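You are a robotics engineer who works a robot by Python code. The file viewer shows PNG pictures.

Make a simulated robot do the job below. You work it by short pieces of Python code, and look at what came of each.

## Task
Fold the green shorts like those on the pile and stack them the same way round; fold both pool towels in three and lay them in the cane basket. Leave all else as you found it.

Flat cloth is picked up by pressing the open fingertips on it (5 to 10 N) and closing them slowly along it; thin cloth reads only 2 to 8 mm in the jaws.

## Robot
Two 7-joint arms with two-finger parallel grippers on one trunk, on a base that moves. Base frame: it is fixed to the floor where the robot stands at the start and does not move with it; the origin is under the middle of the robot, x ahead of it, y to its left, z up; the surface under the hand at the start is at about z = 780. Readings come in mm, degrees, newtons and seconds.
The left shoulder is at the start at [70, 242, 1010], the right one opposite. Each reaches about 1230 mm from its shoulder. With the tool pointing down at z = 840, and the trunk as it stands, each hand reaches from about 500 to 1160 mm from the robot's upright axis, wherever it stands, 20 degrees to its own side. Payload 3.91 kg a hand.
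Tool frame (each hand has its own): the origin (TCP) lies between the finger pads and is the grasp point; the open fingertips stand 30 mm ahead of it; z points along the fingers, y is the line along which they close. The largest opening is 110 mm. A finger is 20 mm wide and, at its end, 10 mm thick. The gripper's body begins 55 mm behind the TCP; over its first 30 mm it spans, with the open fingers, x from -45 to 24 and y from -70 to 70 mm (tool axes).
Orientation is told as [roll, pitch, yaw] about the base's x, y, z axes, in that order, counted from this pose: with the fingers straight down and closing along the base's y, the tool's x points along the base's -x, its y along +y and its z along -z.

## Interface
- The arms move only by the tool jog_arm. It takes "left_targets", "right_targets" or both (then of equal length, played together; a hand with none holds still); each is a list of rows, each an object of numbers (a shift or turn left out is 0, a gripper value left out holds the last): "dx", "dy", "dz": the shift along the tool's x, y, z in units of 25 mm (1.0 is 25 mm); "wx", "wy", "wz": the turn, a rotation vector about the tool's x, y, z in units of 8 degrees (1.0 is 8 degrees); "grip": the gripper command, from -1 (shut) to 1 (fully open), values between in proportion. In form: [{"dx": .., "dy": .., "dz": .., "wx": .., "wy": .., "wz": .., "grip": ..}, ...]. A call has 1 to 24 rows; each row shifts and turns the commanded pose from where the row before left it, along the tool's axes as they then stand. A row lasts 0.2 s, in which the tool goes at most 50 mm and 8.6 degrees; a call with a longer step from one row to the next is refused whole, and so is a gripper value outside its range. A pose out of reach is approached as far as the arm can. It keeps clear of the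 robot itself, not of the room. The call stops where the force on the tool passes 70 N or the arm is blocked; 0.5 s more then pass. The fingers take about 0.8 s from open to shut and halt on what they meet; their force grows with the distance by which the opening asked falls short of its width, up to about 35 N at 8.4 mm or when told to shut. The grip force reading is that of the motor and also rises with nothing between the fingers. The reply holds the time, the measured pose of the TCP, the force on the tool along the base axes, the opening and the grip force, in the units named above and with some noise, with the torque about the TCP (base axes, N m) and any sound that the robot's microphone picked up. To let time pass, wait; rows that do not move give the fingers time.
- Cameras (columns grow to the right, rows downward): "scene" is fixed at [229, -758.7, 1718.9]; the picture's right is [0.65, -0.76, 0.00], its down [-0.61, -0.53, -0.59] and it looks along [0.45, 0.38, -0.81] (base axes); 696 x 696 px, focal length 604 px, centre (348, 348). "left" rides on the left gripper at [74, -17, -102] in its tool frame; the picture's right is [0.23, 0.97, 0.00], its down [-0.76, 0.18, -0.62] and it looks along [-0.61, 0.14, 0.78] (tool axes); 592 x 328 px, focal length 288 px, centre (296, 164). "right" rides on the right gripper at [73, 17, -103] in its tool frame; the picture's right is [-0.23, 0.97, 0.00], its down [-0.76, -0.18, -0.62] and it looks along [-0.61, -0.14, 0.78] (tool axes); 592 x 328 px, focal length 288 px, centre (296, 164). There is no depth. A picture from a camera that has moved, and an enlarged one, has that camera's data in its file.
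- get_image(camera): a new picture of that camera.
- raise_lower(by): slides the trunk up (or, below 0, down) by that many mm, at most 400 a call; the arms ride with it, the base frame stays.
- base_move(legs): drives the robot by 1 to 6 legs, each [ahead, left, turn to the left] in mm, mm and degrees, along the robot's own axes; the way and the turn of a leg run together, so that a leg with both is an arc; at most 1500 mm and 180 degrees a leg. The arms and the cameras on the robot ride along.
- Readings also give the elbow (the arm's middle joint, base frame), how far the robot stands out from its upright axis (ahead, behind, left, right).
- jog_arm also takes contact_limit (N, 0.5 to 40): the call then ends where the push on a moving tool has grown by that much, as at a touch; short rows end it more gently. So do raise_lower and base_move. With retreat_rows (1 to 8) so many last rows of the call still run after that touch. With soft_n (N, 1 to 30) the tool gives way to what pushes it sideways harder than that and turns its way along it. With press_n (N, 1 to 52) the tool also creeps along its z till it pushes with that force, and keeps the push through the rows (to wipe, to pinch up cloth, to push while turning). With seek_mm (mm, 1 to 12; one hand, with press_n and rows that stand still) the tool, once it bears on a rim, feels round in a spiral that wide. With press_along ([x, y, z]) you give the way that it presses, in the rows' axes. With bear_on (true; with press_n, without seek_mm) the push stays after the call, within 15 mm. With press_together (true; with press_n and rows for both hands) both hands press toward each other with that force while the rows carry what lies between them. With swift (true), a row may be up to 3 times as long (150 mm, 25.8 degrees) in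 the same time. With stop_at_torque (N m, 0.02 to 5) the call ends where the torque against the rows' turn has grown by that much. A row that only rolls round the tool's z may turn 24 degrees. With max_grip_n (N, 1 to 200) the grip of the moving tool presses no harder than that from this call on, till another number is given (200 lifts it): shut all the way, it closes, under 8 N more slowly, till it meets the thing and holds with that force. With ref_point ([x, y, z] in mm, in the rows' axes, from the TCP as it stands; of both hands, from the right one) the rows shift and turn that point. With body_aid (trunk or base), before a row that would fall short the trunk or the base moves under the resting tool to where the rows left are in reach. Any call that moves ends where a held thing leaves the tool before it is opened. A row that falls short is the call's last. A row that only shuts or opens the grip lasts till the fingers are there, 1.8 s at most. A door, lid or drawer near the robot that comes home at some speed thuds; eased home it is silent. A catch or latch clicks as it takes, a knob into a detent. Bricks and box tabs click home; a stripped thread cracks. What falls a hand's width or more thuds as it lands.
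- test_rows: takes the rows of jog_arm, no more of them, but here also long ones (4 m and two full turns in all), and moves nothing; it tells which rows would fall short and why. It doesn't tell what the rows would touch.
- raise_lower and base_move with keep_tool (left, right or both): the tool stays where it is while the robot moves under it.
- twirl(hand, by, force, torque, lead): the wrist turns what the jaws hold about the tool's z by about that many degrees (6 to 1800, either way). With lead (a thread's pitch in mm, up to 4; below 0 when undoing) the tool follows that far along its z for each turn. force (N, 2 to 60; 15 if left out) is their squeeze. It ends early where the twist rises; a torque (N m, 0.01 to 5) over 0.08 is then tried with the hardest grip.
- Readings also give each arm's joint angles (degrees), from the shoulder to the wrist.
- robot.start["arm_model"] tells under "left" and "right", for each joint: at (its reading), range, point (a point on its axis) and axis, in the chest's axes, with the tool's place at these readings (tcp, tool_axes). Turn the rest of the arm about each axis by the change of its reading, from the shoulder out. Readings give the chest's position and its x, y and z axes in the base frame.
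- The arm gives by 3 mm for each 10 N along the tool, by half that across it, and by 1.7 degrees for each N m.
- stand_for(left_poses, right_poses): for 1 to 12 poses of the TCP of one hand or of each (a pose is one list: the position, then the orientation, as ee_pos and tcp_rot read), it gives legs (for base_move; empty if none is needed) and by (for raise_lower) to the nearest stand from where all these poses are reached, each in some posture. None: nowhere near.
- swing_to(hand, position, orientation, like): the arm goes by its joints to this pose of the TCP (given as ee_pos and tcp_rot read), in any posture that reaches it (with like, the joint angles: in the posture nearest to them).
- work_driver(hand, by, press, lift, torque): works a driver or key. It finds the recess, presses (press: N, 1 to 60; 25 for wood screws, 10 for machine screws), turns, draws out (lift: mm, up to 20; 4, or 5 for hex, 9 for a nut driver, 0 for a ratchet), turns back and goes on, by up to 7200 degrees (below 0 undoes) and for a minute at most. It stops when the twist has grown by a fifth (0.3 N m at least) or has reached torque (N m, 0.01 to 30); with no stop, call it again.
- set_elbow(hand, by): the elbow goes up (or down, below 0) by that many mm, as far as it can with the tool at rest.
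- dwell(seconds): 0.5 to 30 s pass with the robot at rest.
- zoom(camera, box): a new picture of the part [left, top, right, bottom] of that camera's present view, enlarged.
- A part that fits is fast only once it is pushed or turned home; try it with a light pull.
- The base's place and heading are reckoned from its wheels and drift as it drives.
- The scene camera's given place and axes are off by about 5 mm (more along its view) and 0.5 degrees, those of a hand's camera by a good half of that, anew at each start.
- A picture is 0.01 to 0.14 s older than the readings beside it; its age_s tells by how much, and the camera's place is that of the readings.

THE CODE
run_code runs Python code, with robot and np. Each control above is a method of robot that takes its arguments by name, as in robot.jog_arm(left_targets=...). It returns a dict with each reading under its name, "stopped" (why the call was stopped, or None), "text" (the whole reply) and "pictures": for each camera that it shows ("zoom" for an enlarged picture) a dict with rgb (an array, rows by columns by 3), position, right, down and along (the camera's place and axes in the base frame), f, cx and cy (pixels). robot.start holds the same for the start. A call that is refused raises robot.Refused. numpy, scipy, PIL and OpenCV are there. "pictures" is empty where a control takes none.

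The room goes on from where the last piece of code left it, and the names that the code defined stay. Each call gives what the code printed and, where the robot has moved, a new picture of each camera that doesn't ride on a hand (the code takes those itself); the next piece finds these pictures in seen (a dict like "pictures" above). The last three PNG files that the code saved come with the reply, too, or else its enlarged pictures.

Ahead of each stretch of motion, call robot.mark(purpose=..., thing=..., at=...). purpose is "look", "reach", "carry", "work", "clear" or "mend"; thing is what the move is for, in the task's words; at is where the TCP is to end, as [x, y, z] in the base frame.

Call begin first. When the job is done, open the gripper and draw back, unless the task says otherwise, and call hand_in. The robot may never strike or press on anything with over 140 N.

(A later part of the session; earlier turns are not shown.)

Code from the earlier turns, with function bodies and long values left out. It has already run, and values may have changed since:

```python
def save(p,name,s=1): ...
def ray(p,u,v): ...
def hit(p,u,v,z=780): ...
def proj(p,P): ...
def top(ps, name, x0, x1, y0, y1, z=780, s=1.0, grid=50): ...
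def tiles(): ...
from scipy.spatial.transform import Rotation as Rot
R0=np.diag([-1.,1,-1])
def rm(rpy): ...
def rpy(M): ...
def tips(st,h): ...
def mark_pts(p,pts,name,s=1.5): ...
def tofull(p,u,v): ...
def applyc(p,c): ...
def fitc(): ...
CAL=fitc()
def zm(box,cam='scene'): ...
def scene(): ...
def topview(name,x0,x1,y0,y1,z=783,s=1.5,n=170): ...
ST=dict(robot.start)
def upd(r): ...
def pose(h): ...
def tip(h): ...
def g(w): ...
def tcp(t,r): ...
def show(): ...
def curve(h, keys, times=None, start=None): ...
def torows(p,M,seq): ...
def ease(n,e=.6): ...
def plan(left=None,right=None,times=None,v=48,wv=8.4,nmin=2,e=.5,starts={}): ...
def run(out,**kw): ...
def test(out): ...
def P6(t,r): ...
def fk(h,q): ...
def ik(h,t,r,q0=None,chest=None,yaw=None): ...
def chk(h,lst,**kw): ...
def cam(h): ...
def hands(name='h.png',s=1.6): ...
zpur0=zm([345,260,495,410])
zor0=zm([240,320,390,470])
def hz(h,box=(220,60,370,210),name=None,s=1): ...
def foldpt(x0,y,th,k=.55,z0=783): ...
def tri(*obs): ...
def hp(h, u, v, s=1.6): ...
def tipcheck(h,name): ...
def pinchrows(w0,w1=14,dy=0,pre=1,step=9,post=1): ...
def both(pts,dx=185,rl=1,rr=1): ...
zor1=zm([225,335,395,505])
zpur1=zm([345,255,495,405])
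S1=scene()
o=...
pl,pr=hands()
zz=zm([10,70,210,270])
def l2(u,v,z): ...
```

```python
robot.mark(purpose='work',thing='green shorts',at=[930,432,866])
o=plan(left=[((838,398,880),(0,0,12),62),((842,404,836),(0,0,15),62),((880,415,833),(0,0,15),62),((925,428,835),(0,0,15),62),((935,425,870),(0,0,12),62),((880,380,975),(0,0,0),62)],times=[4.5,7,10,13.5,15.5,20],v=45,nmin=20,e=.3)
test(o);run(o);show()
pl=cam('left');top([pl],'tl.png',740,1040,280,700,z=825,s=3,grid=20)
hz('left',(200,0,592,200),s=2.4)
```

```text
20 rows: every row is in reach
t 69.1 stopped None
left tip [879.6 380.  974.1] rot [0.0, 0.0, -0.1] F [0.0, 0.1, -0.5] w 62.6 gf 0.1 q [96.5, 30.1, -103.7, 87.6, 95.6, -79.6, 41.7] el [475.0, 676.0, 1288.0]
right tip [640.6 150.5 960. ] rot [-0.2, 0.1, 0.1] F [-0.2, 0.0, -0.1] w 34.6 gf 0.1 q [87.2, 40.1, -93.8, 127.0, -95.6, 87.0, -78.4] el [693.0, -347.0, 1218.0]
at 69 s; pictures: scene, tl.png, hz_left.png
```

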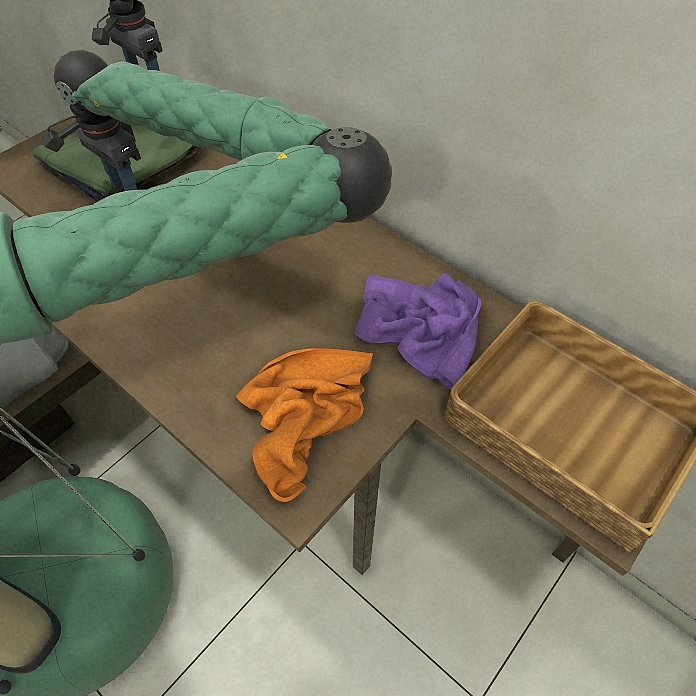

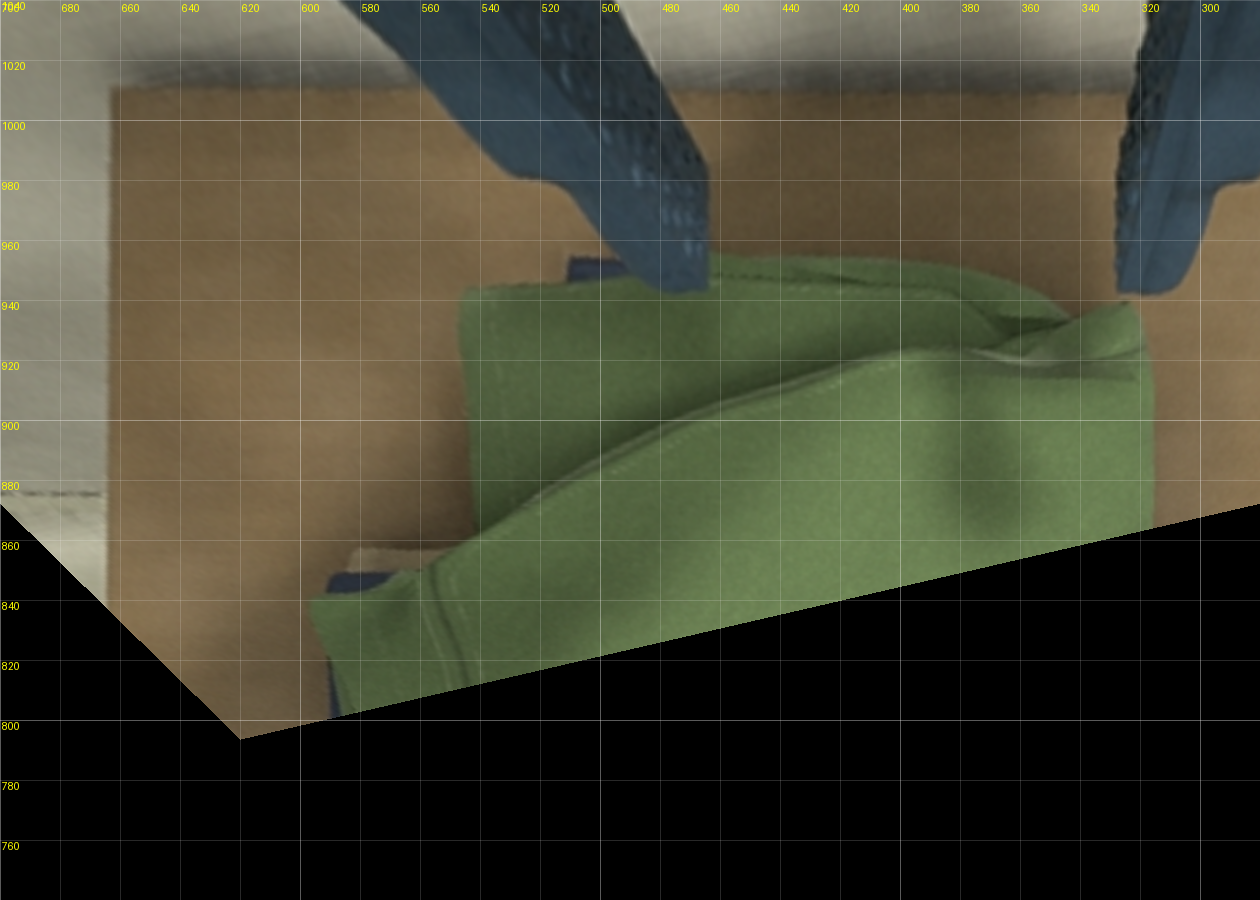

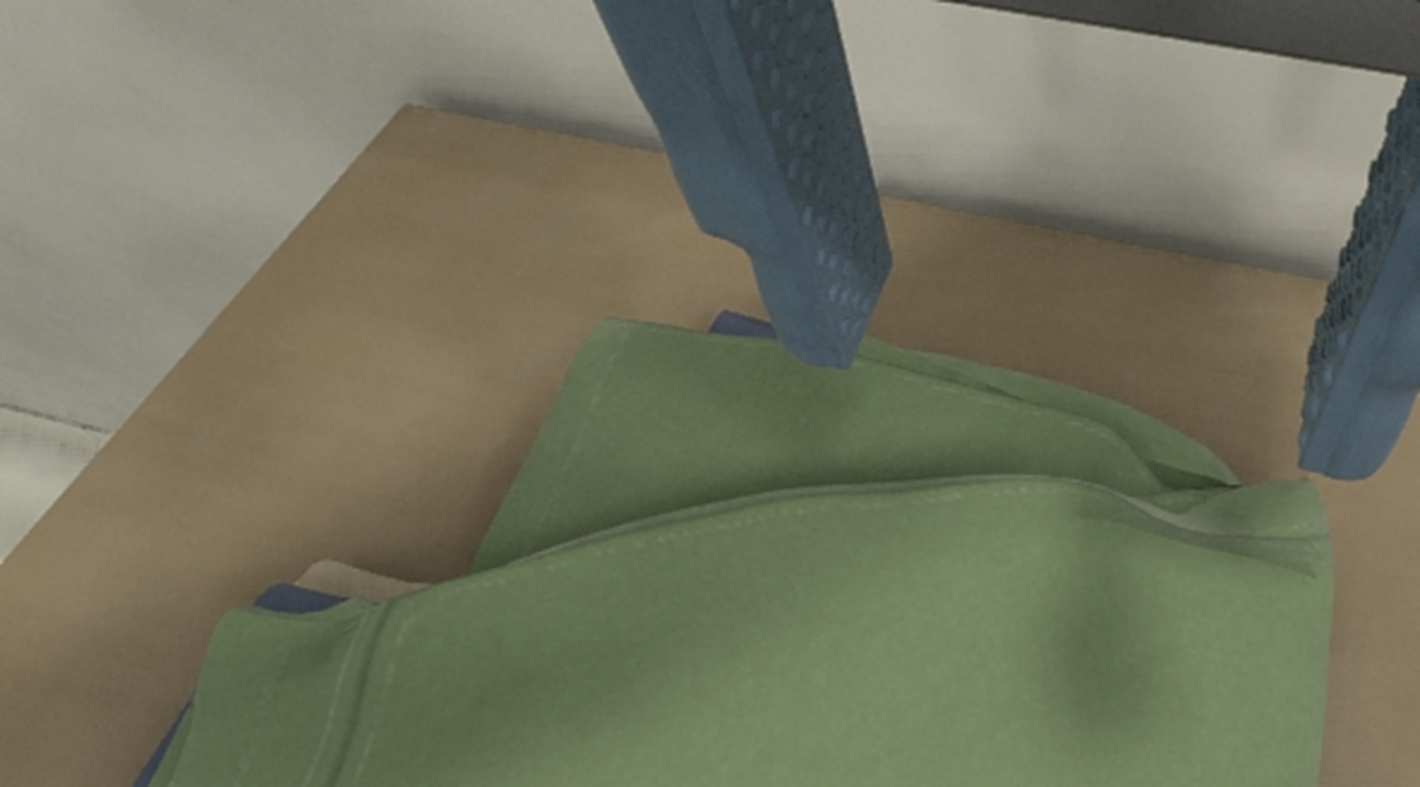

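```python
zk=zm([440,290,696,560]);save(zk,'z1.png',1.5)
qr0=[80,50,-92,110,-100,82,-150];ql0=[88,45,-100,100,85,-80,100]
def chk(h,lst,q=None,**kw):
    for t,r in lst:
        q,e,pts=ik(h,t,r,q,**kw);print(h,t,r,'err %.1f'%e,q.round(),'elbow',pts[3].round())
for b in([40,-200,-8],[40,-130,-15]):
    c,s=np.cos(np.radians(b[2])),np.sin(np.radians(b[2]));ch=[b[0]+8*c,b[1]+8*s,1240];print(b)
    chk('right',[((735,-366,783),(0,0,-80)),((600,-150,1300),(0,0,-90)),((520,-150,1300),(0,0,-90)),((920,-150,950),(0,0,-90)),((520,-150,783),(0,0,-90)),((870,-830,800),(0,0,0))],q=qr0,chest=ch,yaw=b[2])
    chk('left',[((520,110,1300),(0,0,90)),((920,110,950),(0,0,90)),((520,110,783),(0,0,90)),((870,-590,800),(0,0,0))],q=ql0,chest=ch,yaw=b[2])
```

```text
[40, -200, -8]
right (735, -366, 783) (0, 0, -80) err 0.0 [  65.   34.  -85.  103. -112.   86.  -40.] elbow [ 459. -781. 1050.]
right (600, -150, 1300) (0, 0, -90) err 0.0 [101.  15. -70. 109. -71. 107.   1.] elbow [ 575. -623. 1359.]
right (520, -150, 1300) (0, 0, -90) err 0.0 [102.  15. -68. 117. -67. 105.  10.] elbow [ 571. -626. 1373.]
right (920, -150, 950) (0, 0, -90) err 0.0 [ 85.   6. -92.  69. -93.  87. -34.] elbow [ 608. -540. 1201.]
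right (520, -150, 783) (0, 0, -90) err 0.0 [  70.   18. -101.  120. -114.   85.    7.] elbow [ 546. -647. 1060.]
right (870, -830, 800) (0, 0, 0) err 0.0 [  75.   49.  -90.   67.  -95.   76. -169.] elbow [ 388. -882. 1143.]
left (520, 110, 1300) (0, 0, 90) err 0.0 [ 119.   78.  -82.  134.  122. -112.  160.] elbow [ 337.  530. 1318.]
left (920, 110, 950) (0, 0, 90) err 0.0 [  91.   57. -100.   91.   91.  -82.  132.] elbow [ 527.  412. 1243.]
left (520, 110, 783) (0, 0, 90) err 0.0 [  76.   80. -111.  137.   62.  -69.  161.] elbow [ 338.  534. 1197.]
left (870, -590, 800) (0, 0, 0) err 0.0 [ 77.  -9. -95.  48.  83. -79.  66.] elbow [ 636. -159. 1120.]
[40, -130, -15]
right (735, -366, 783) (0, 0, -80) err 0.0 [  66.   32.  -86.   99. -111.   85.  -47.] elbow [ 407. -740. 1056.]
right (600, -150, 1300) (0, 0, -90) err 0.0 [102.  15. -71. 109. -71. 107.  -6.] elbow [ 516. -619. 1366.]
right (520, -150, 1300) (0, 0, -90) err 0.0 [103.  16. -69. 118. -66. 105.   2.] elbow [ 507. -630. 1378.]
right (920, -150, 950) (0, 0, -90) err 0.0 [ 86.   2. -93.  67. -92.  86. -40.] elbow [ 571. -507. 1205.]
right (520, -150, 783) (0, 0, -90) err 0.0 [  71.   19. -102.  121. -114.   84.    0.] elbow [ 486. -645. 1070.]
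right (870, -830, 800) (0, 0, 0) err 28.0 [  81.   40. -101.   59.  -90.   72. -172.] elbow [ 378. -803. 1168.]
left (520, 110, 1300) (0, 0, 90) err 0.0 [ 122.   78.  -81.  137.  126. -111.  171.] elbow [ 421.  559. 1323.]
left (920, 110, 950) (0, 0, 90) err 0.0 [  92.   62. -101.   96.   90.  -81.  139.] elbow [ 566.  455. 1248.]
left (520, 110, 783) (0, 0, 90) err 0.0 [  75.   80. -113.  140.   58.  -70.  172.] elbow [ 425.  562. 1195.]
left (870, -590, 800) (0, 0, 0) err 0.0 [ 76.  -8. -94.  42.  83. -79.  66.] elbow [ 639. -157. 1119.]
at 69 s; pictures: z1.png
```

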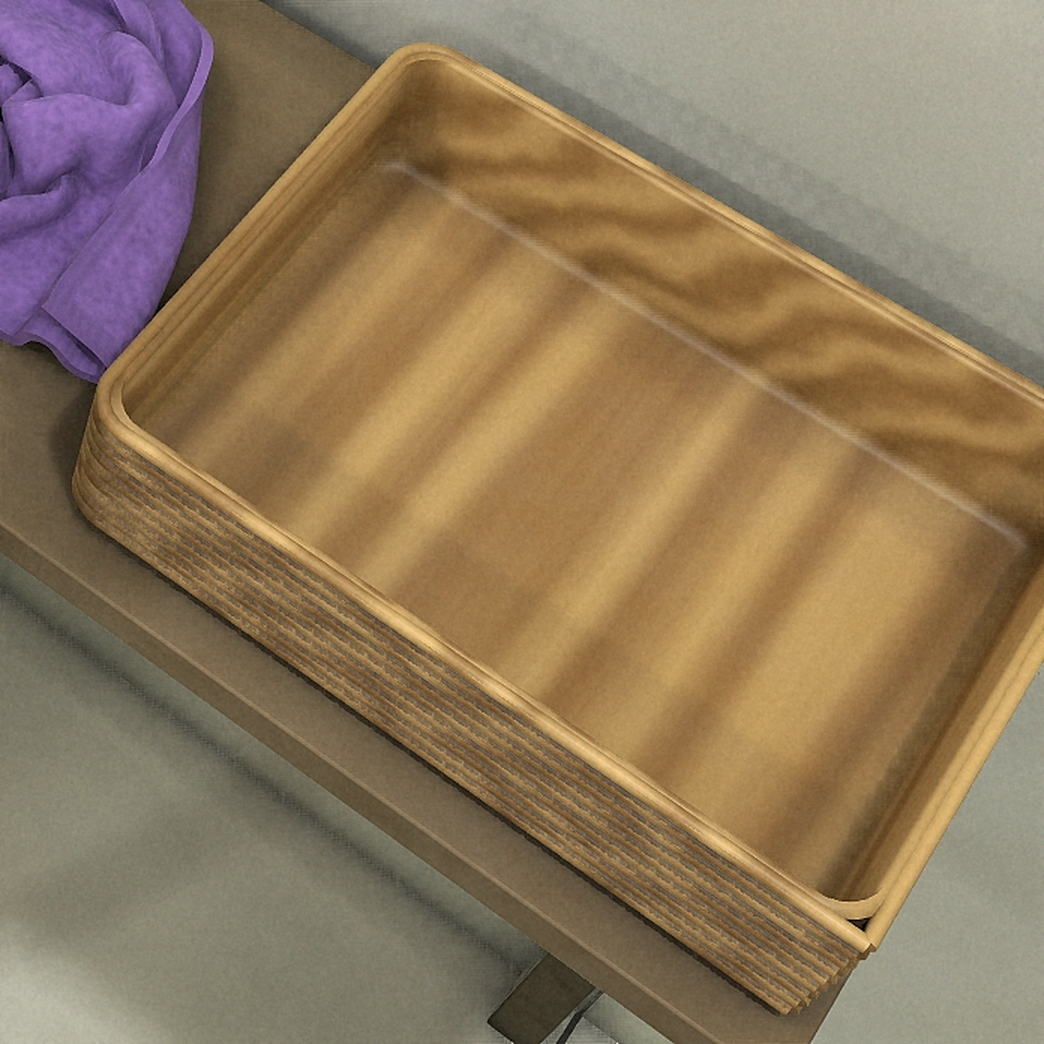

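```python
robot.mark(purpose='reach',thing='orange pool towel',at=[604,-308,990])
upd(robot.base_move(legs=[[-57,-265,-18.6]]));show();print(ST['robot x, y, heading'],ST['chest position'])
pl,pr=hands()
zz=zm([10,70,210,270]);save(zz,'z1.png',1.5)
```

```text
t 71.6 stopped None
left tip [ 902.9 -163.3  974.8] rot [0.0, -0.1, -18.5] F [0.3, 0.0, -0.3] w 62.6 gf 0.1 q [96.5, 30.2, -103.6, 87.7, 95.6, -79.5, 41.7] el [613.0, 247.0, 1288.0]
right tip [ 603.7 -305.6  960.6] rot [-0.1, 0.0, -18.3] F [-0.1, 0.0, 0.2] w 34.6 gf 0.1 q [87.3, 40.2, -93.7, 127.1, -95.6, 87.0, -78.3] el [497.0, -794.0, 1218.0]
[29.9, -200.1, -3.7] [41.6, -200.7, 1240.4]
at 72 s; pictures: scene, h.png, z1.png
```

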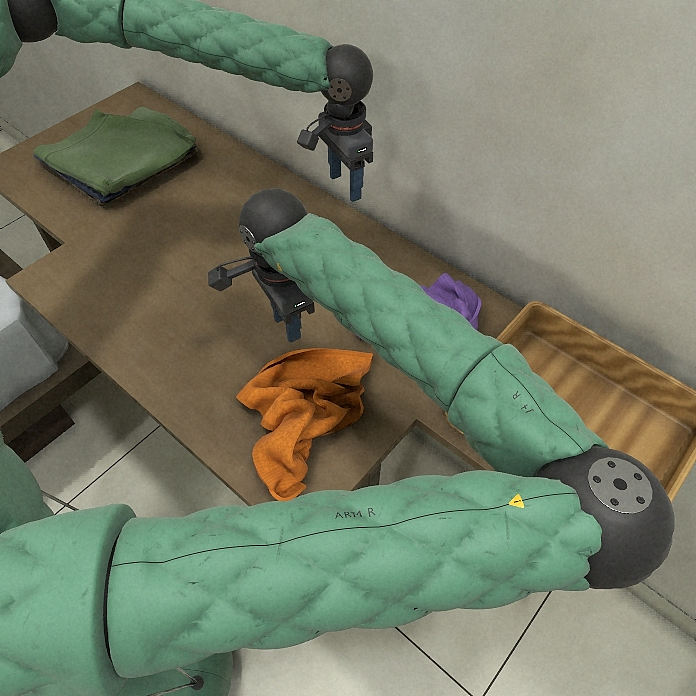

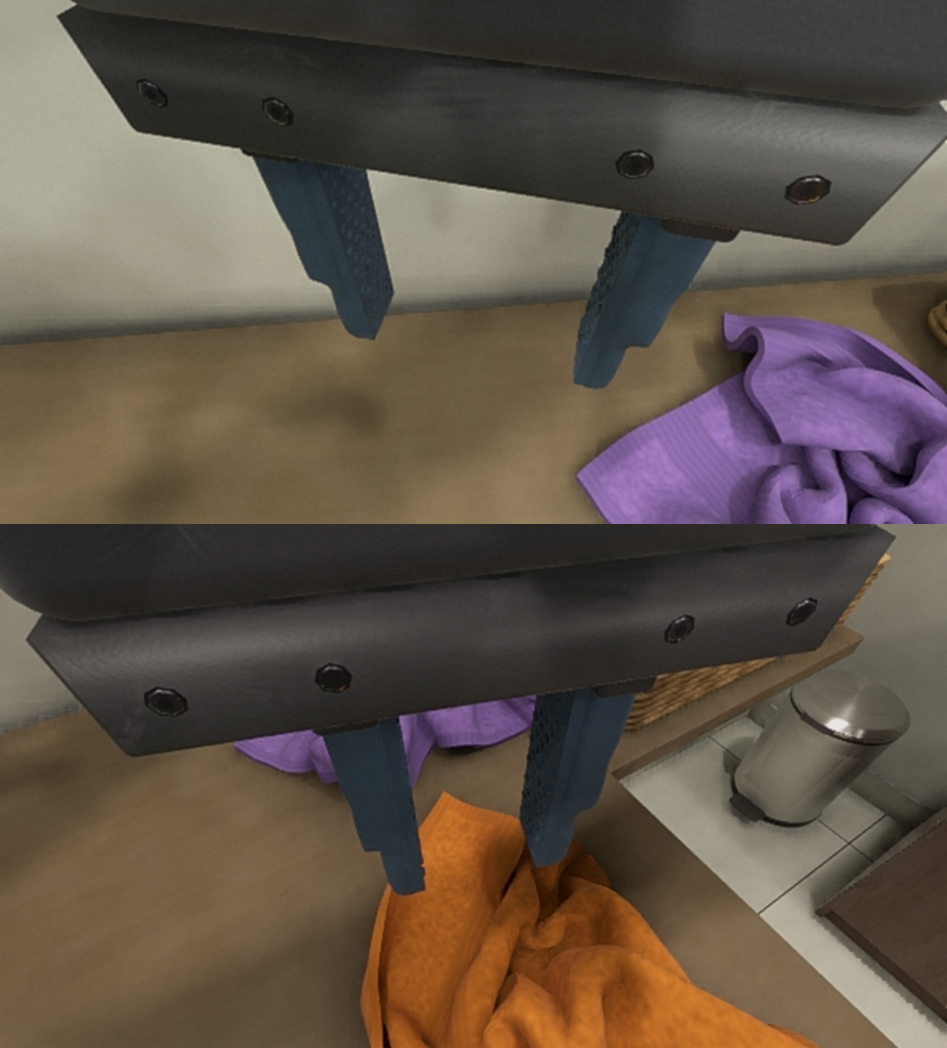

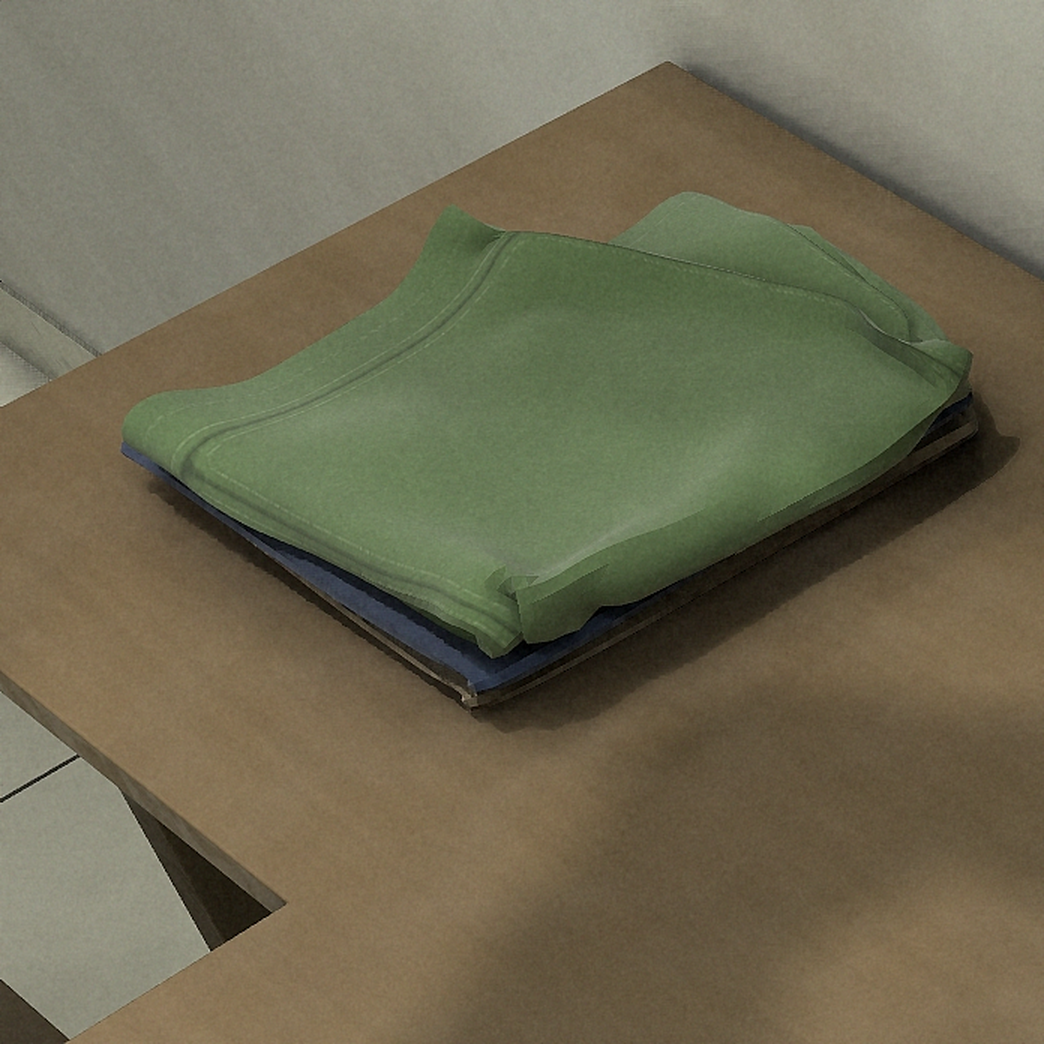

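```python
for z in(0,450,780,900):print(z,hit(pr,*hp('right',820,912),z).round(),hit(pr,*hp('right',945,812),z).round())
ptc,Ttc=tipcheck('left','z1.png');print(proj(ptc,Ttc).round())
S=scene();zo=zm([225,335,395,505]);
print('C1 scene',hit(zor0,926/1.5,234/1.5,784),'C1 right',hit(pr,*hp('right',444,793),784), tri((zor0,926/1.5,234/1.5),(pr,*hp('right',444,793))))
print('P1 scene',hit(zpur0,167/1.5,102/1.5,784),'left',hit(pl,*hp('left',577,476),784))
print('P4',tri((zpur0,798/1.5,142/1.5),(pl,*hp('left',724,315))))
hz('right',(130,0,400,180),s=2);hz('left',(0,0,250,150),s=2)
```

```text
0 [  491. -1257.     0.] [  487. -1854.     0.]
450 [ 511. -848.  450.] [  509. -1200.   450.]
780 [ 526. -549.  780.] [ 524. -720.  780.]
900 [ 531. -440.  900.] [ 530. -546.  900.]
[[505. 504.]
 [397. 547.]
 [537. 540.]
 [429. 583.]
 [308. 284.]
 [201. 325.]
 [277. 250.]
 [171. 291.]]
C1 scene [ 754.59620382 -368.79259196  784.        ] C1 right [ 757.57991061 -370.43947528  784.        ] (array([ 754.3, -369.5,  786.7]), [1.1, 1.1])
P1 scene [ 903.79588545 -234.80339705  784.        ] left [ 900.85908417 -231.64986065  784.        ]
P4 (array([1015.2, -384.8,  780.4]), [1.6, 1.6])
at 72 s; pictures: z1.png, hz_right.png, hz_left.png
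```

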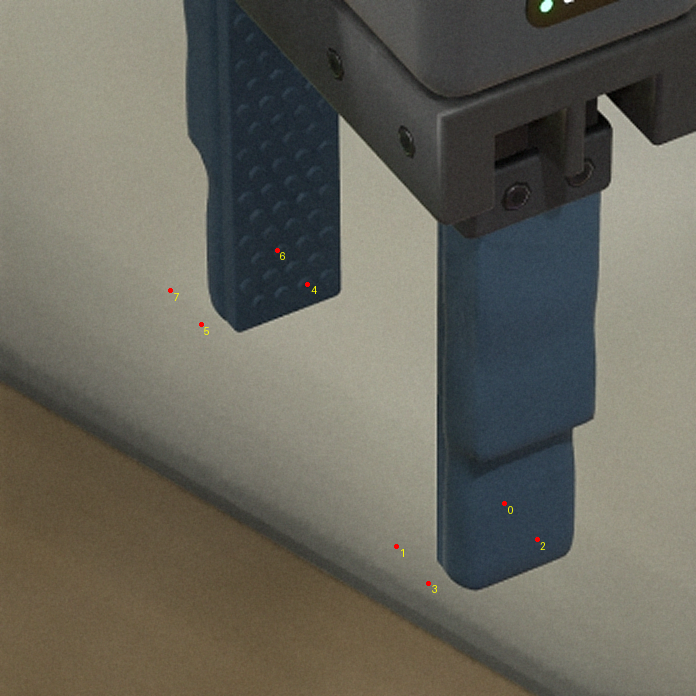

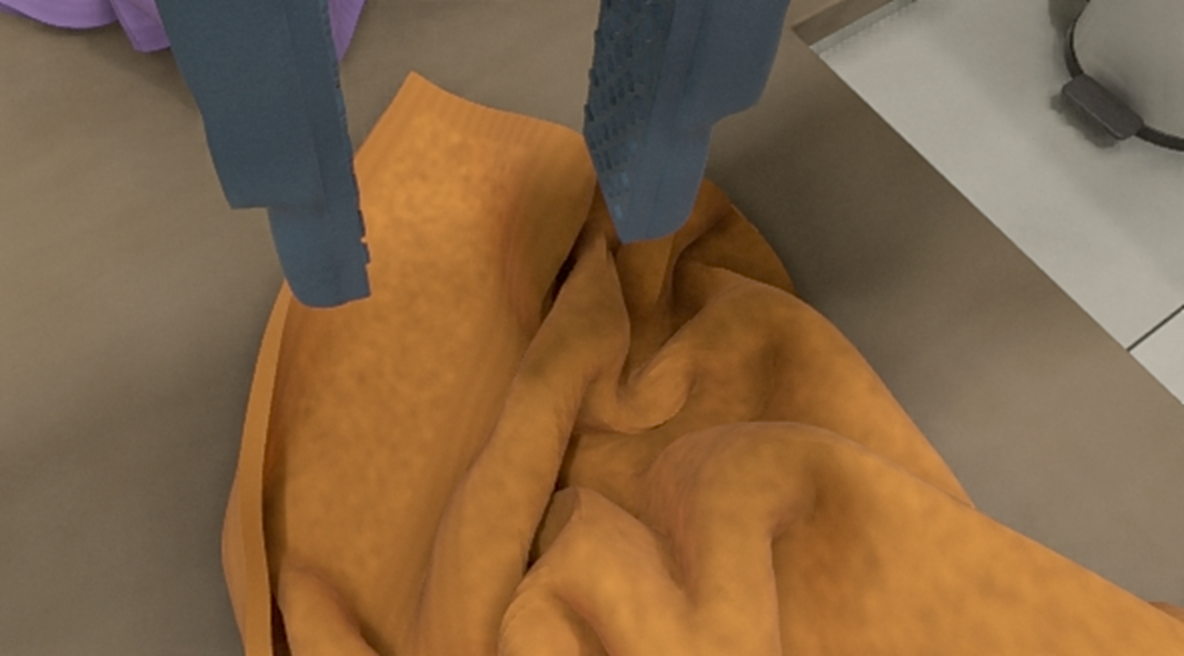

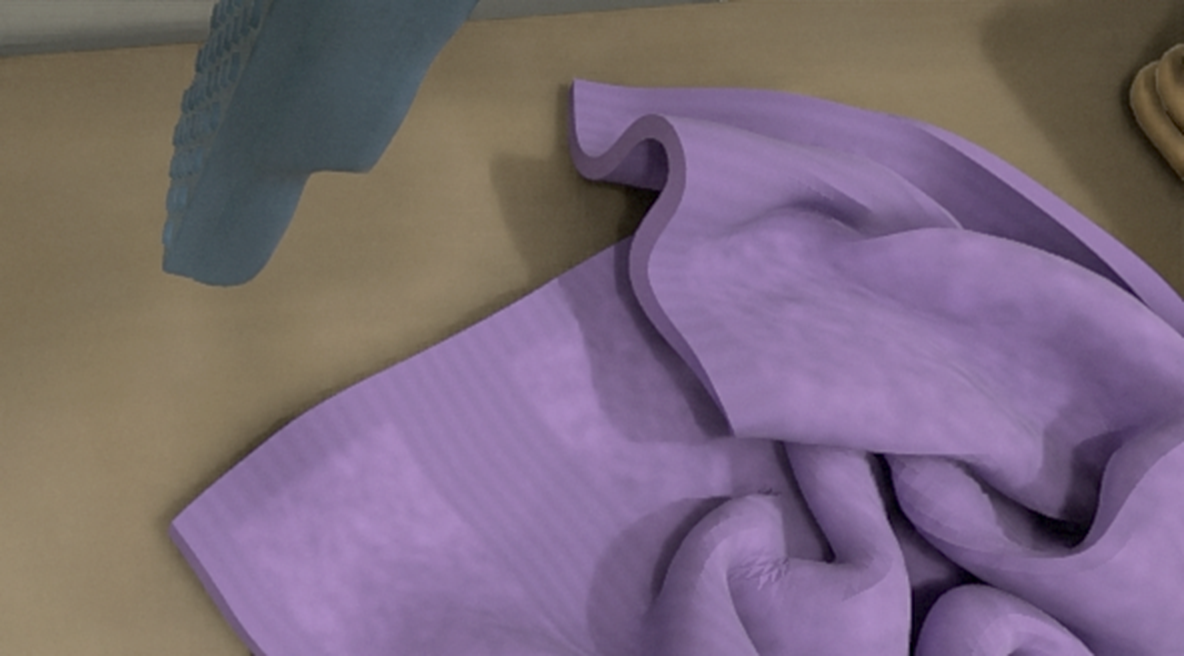

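```python
CAL0=CAL.copy();CAL=CAL0+np.array([-3,4.3,0,0,0,0])
def rm(r):
    r=np.asarray(r,float)
    return r if r.shape==(3,3) else Rot.from_euler('xyz',r,degrees=True).as_matrix()@R0
def ori(yaw=0,rx=0,ry=0,rz=0):
    # yaw first, then lean about base x, base y, then turn about base z
    return (Rot.from_euler('z',rz,degrees=True)*Rot.from_euler('y',ry,degrees=True)*Rot.from_euler('x',rx,degrees=True)*Rot.from_euler('z',yaw,degrees=True)).as_matrix()@R0
def chk(h,lst,q=None,**kw):
    for t,r in lst:
        q,e,pts=ik(h,t,r,q,**kw);print(h,np.round(t),rpy(rm(r)).round(),'err %.1f'%e,q.round(),'elbow',pts[3].round())
robot.mark(purpose='reach',thing='orange pool towel',at=[718,-357,840])
o=plan(left=[((760,40,1000),ori(-70,-30),60),((690,150,1000),ori(-90,-45),60)],right=[((700,-350,885),ori(-85),38),((718,-357,812),ori(-104),38)],times=[.68,1])
test(o);run(o);show()
pl,pr=hands()
top([pr],'tr.png',640,800,-440,-280,z=786,s=4,grid=10)
```

```text
15 rows: every row is in reach
t 75.8 stopped None
left tip [689.5 150.3 999.8] rot [0.1, -44.8, -90.1] F [-0.1, 0.5, -0.4] w 59.4 gf 0.1 q [80.7, 82.4, -88.5, 114.2, 126.5, -60.4, -68.0] el [256.0, 562.0, 1222.0]
right tip [ 717.7 -356.7  812.4] rot [0.1, 0.1, -103.8] F [-0.1, -0.1, 0.1] w 38.5 gf 0.0 q [75.7, 40.6, -94.6, 109.4, -105.5, 80.3, -9.5] el [481.0, -795.0, 1129.0]
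at 76 s; pictures: scene, h.png, tr.png
```

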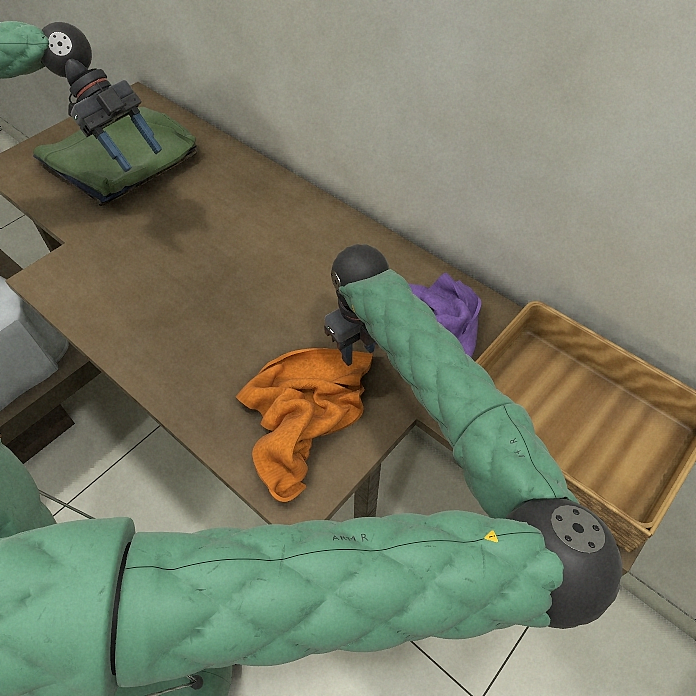

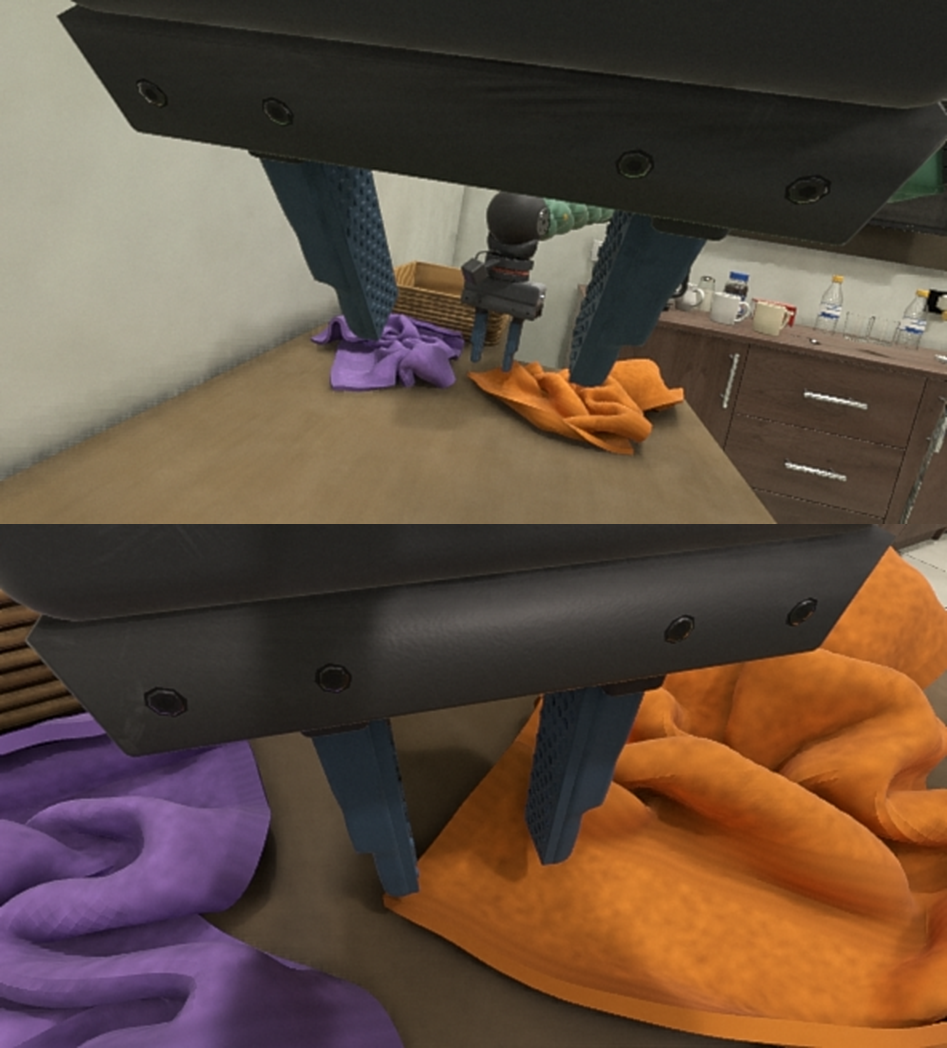

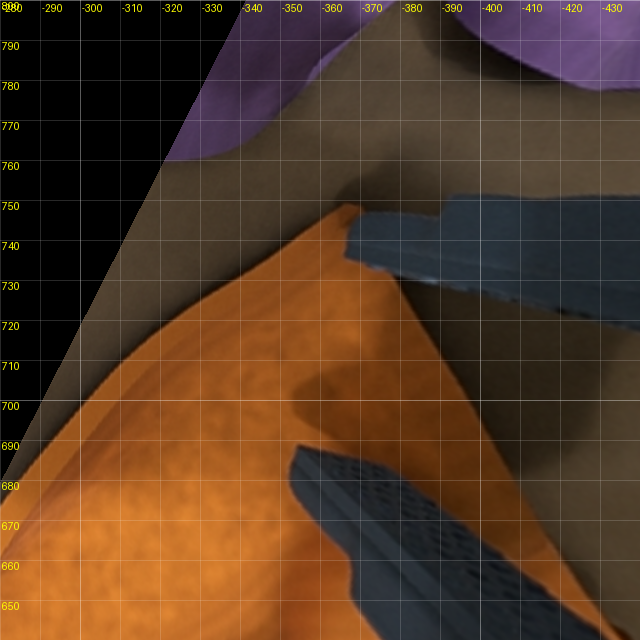

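```python
pz=hz('left',(150,30,310,120),s=2.4)
print(hit(pl,*hp('left',633,453),783))
print(tri((zor0,926/1.5,234/1.5),(pr,*hp('right',385,902))))
```

```text
[ 525.91432127 -247.98833395  783.        ]
(array([ 750.3, -369.2,  787.5]), [2.4, 2.4])
at 76 s; pictures: hz_left.png
```

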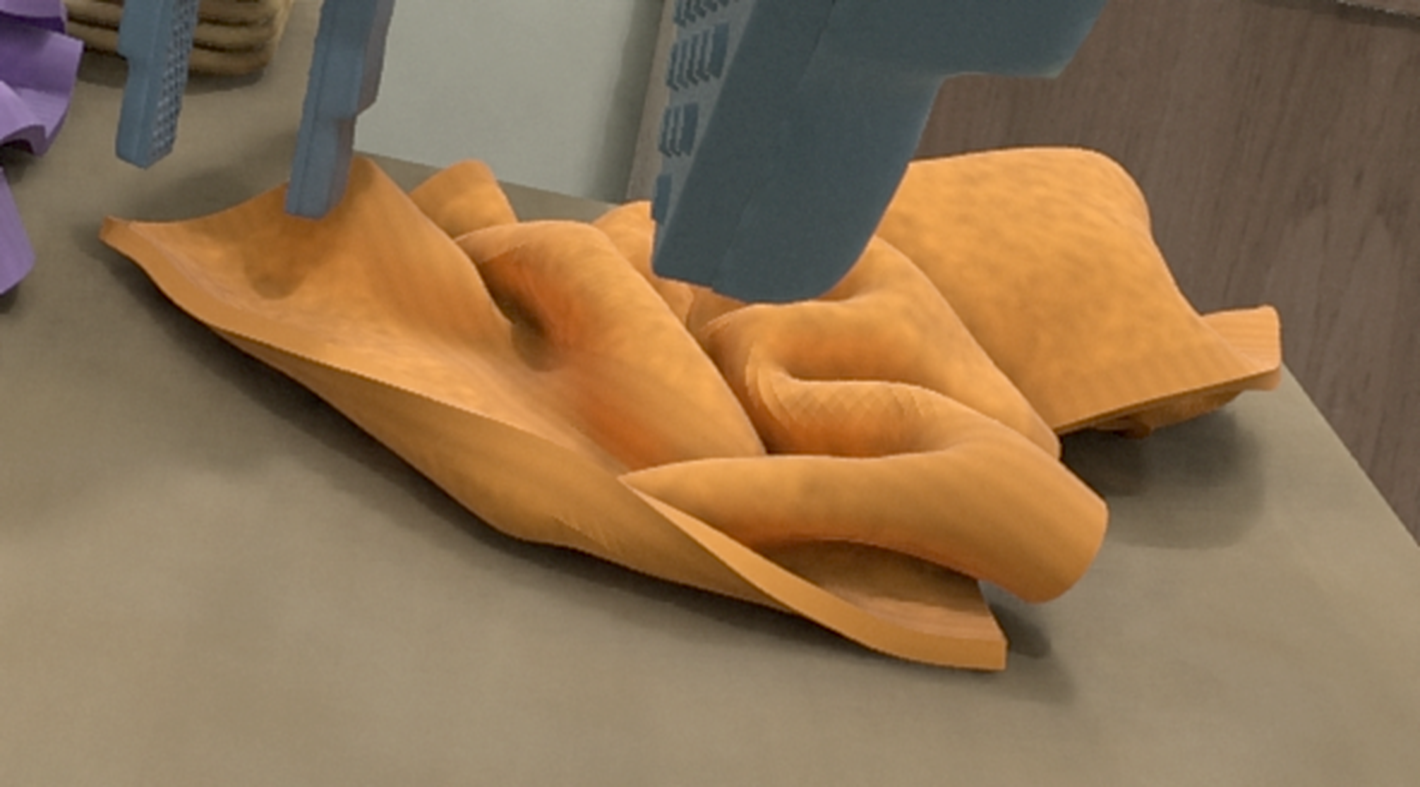

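```python
robot.mark(purpose='reach',thing='orange pool towel',at=[715,-358,814])
o=plan(right=[((715,-358,797),ori(-104),38)],nmin=1,v=20);o['right']+=[{}]*6
o['right']+=pinchrows(38,16,pre=1,step=7.5)
run(o,press_n=7);show()
hz('right',(200,30,400,190),s=2)
```

```text
t 80.2 stopped None
left tip [689.6 150.5 999.7] rot [0.1, -44.8, -90.0] F [0.1, 0.2, -0.6] w 59.4 gf 0.2 q [80.7, 82.4, -88.6, 114.1, 126.5, -60.4, -68.0] el [256.0, 562.0, 1222.0]
right tip [ 715.7 -358.1  783.8] rot [-0.2, -0.1, -104.1] F [-1.3, 0.2, 6.8] w 0.0 gf 26.8 q [73.8, 40.2, -95.2, 108.0, -107.1, 79.1, -9.6] el [479.0, -792.0, 1114.0]
at 80 s; pictures: scene, hz_right.png
```

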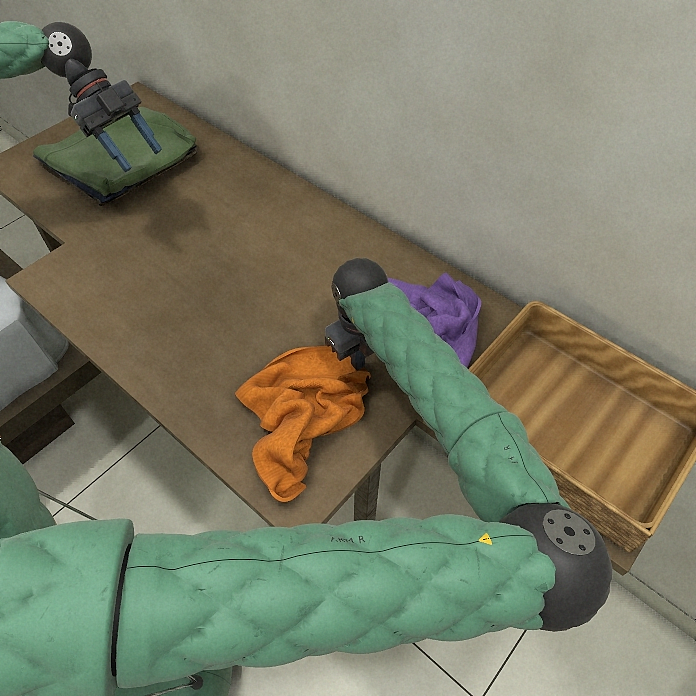

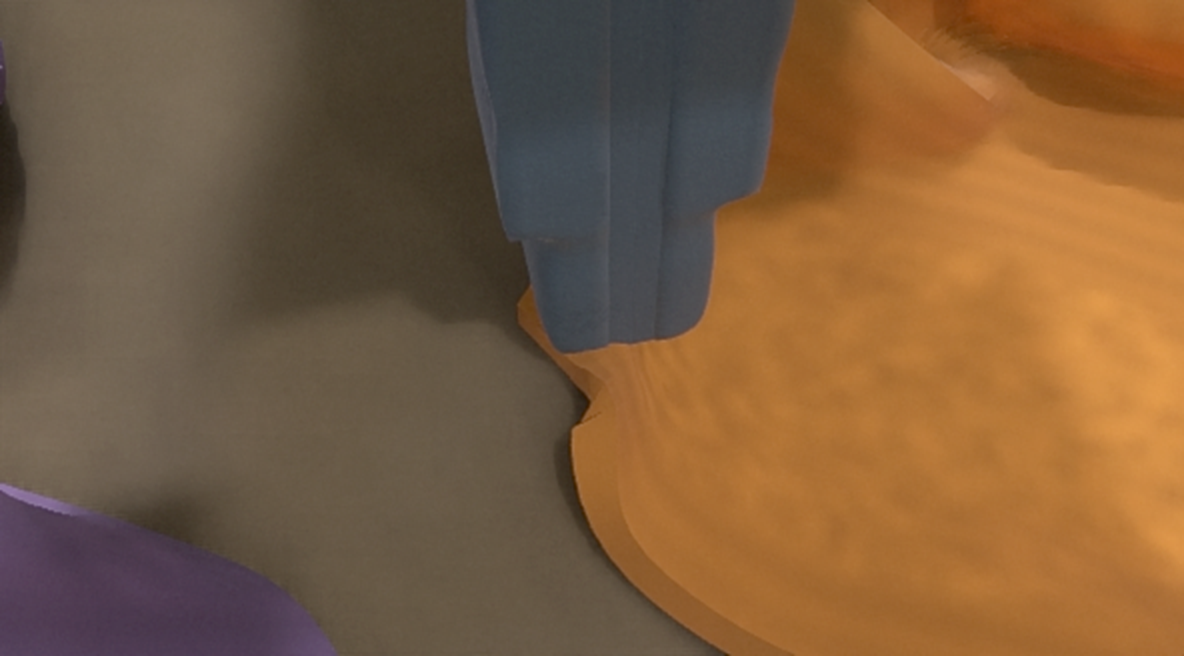

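```python
robot.mark(purpose='mend',thing='orange pool towel',at=[705,-352,845])
o=plan(right=[((714,-357,812),ori(-104),0),((705,-352,822),ori(-104),70)],times=[.6,1],nmin=3)
run(o);show()
pl,pr=hands()
top([pr],'tr.png',620,800,-440,-260,z=786,s=4,grid=10)
pz=hz('left',(150,30,330,130),s=2.4)
```

```text
t 82.0 stopped None
left tip [689.8 150.3 999.6] rot [0.1, -44.8, -90.0] F [0.0, 0.4, -0.5] w 59.4 gf 0.0 q [80.7, 82.4, -88.5, 114.1, 126.5, -60.4, -67.9] el [256.0, 562.0, 1222.0]
right tip [ 704.4 -351.6  819. ] rot [0.0, 0.1, -104.1] F [0.1, 0.0, 0.2] w 70.2 gf 0.0 q [75.4, 40.9, -93.9, 111.3, -105.7, 81.3, -7.7] el [479.0, -797.0, 1127.0]
at 82 s; pictures: scene, h.png, tr.png, hz_left.png
```

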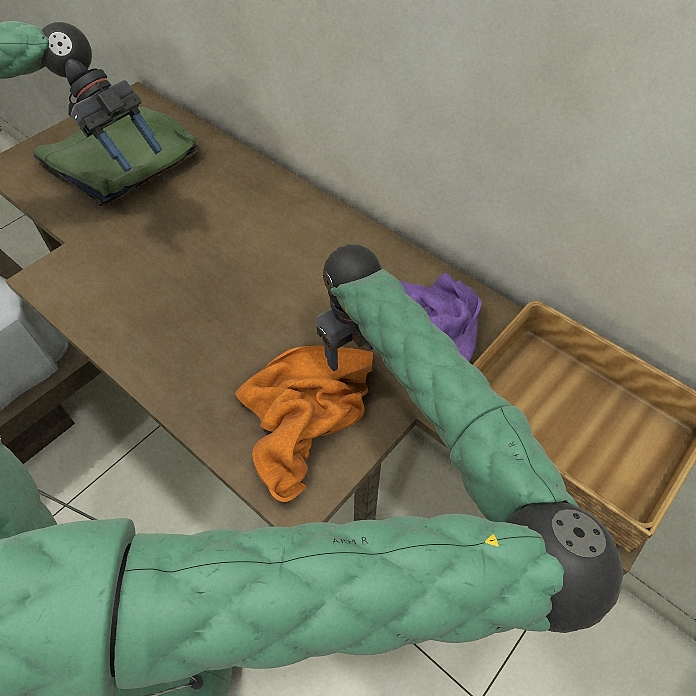

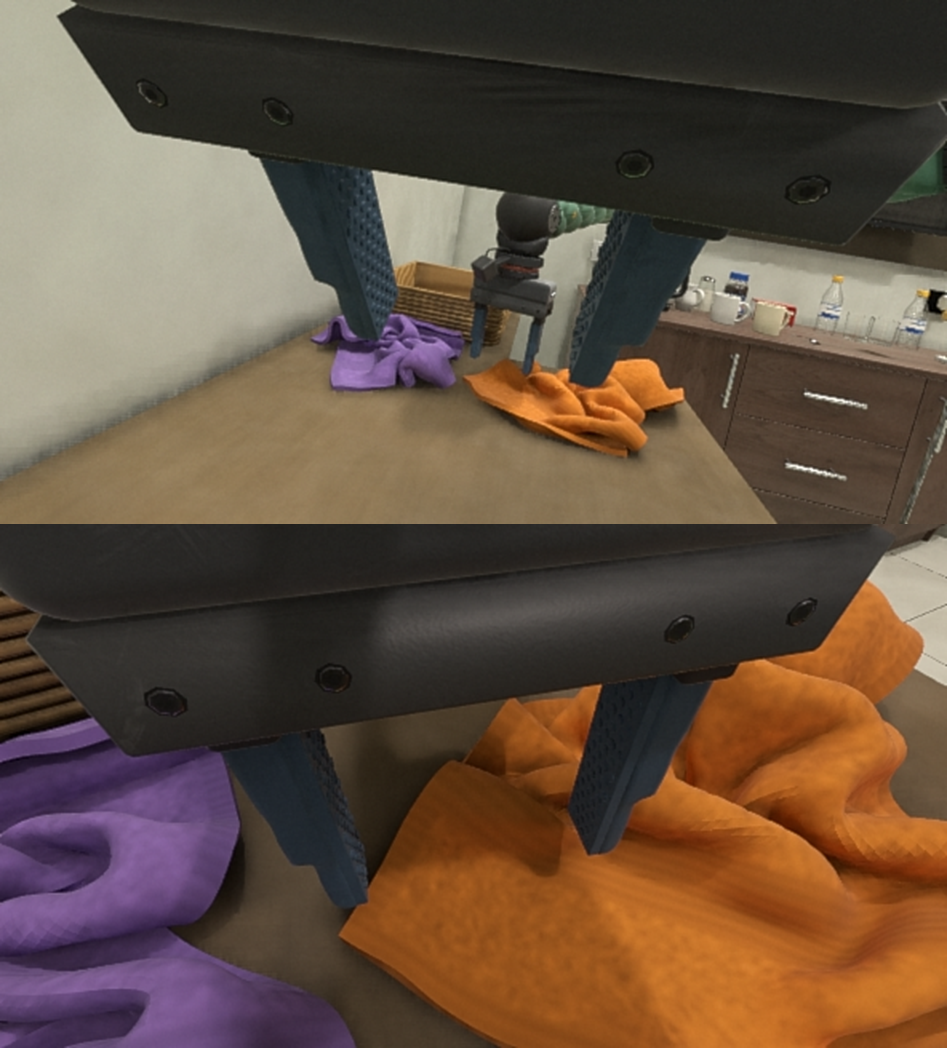

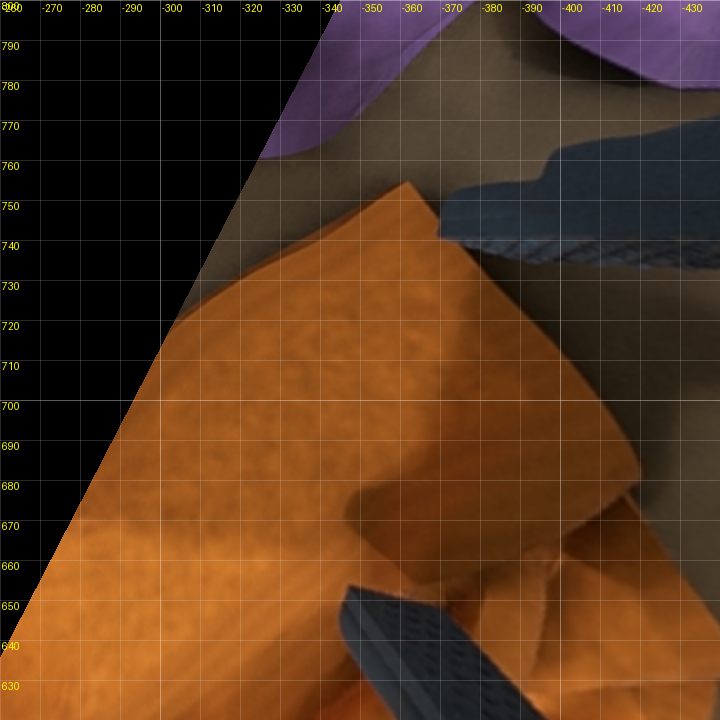

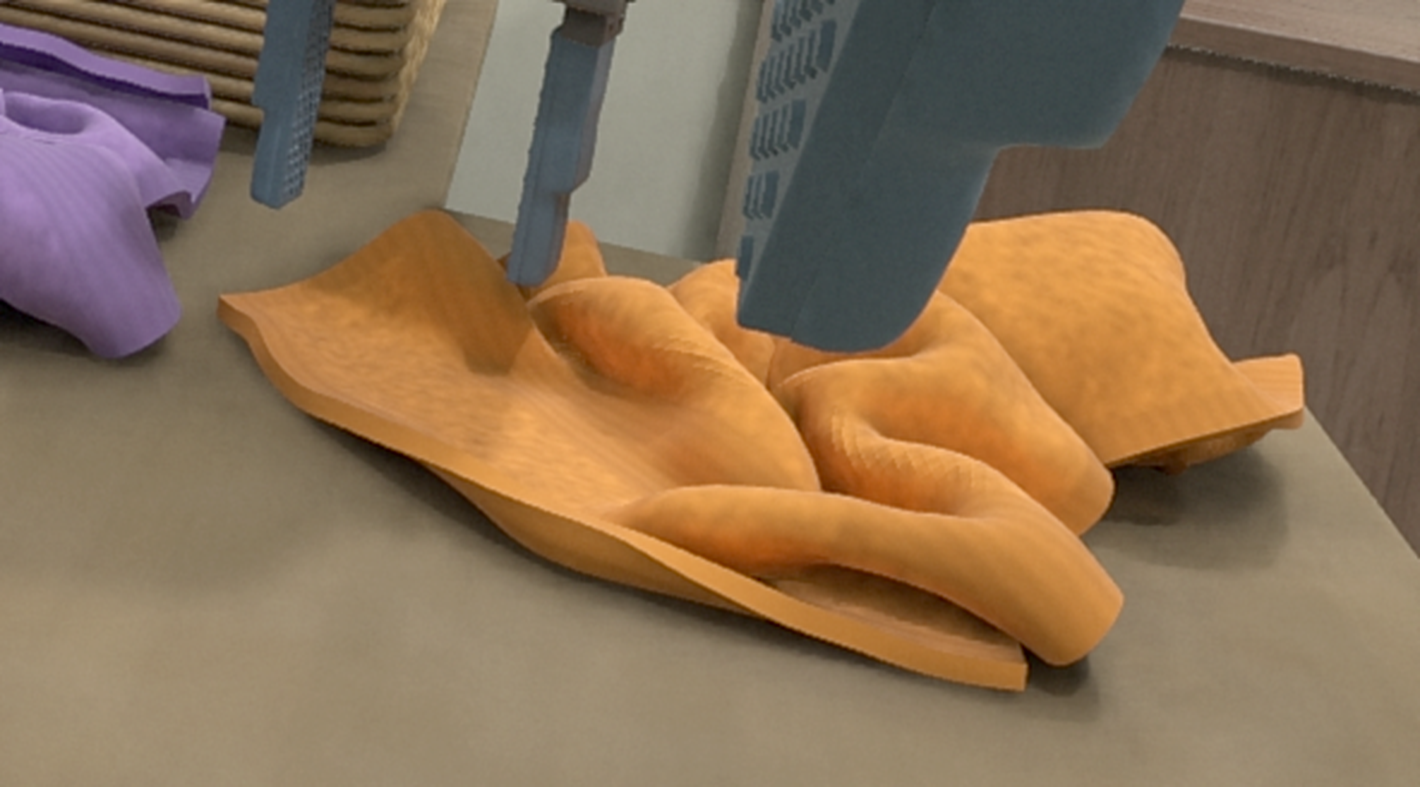

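```python
def zp_(p,u,v,s): # turned, scaled zoom picture -> raw zoom pixel
    H,W=p['rgb'].shape[:2];return (W-u/s,H-v/s)
print(tri((pz,*zp_(pz,221,298,2.4)),(pr,*hp('right',341,937))))
print('purple',tri((pz,*zp_(pz,115,358,2.4)),(pr,*hp('right',352,1047))))
```

```text
(array([ 754.1, -361.7,  785.5]), [0.1, 0.1])
purple (array([ 770.4, -327.8,  773.7]), [7.4, 7.4])
at 82 s; pictures: none, as the robot has not moved
```

```python
robot.mark(purpose='mend',thing='orange pool towel',at=[720,-334,814])
o=plan(right=[((716,-339,820),ori(-138),60),((720,-334,801),ori(-150),60)],times=[.7,1],v=30)
run(o)
o={'right':[{}]*7+pinchrows(60,20,pre=1,step=8)}
run(o,press_n=7);show()
hz('right',(200,30,400,190),s=2)
```

```text
t 90.2 stopped None
left tip [689.8 150.1 999.5] rot [0.1, -44.8, -90.0] F [0.2, 0.2, -0.7] w 59.4 gf 0.0 q [80.7, 82.3, -88.5, 114.1, 126.5, -60.4, -67.9] el [257.0, 562.0, 1222.0]
right tip [ 720.5 -334.6  783.9] rot [0.4, 0.2, -149.9] F [-0.2, -1.0, 6.4] w 5.0 gf 35.0 q [70.5, 38.0, -90.9, 107.2, -109.5, 82.2, 36.8] el [485.0, -775.0, 1088.0]
at 90 s; pictures: scene, hz_right.png
```

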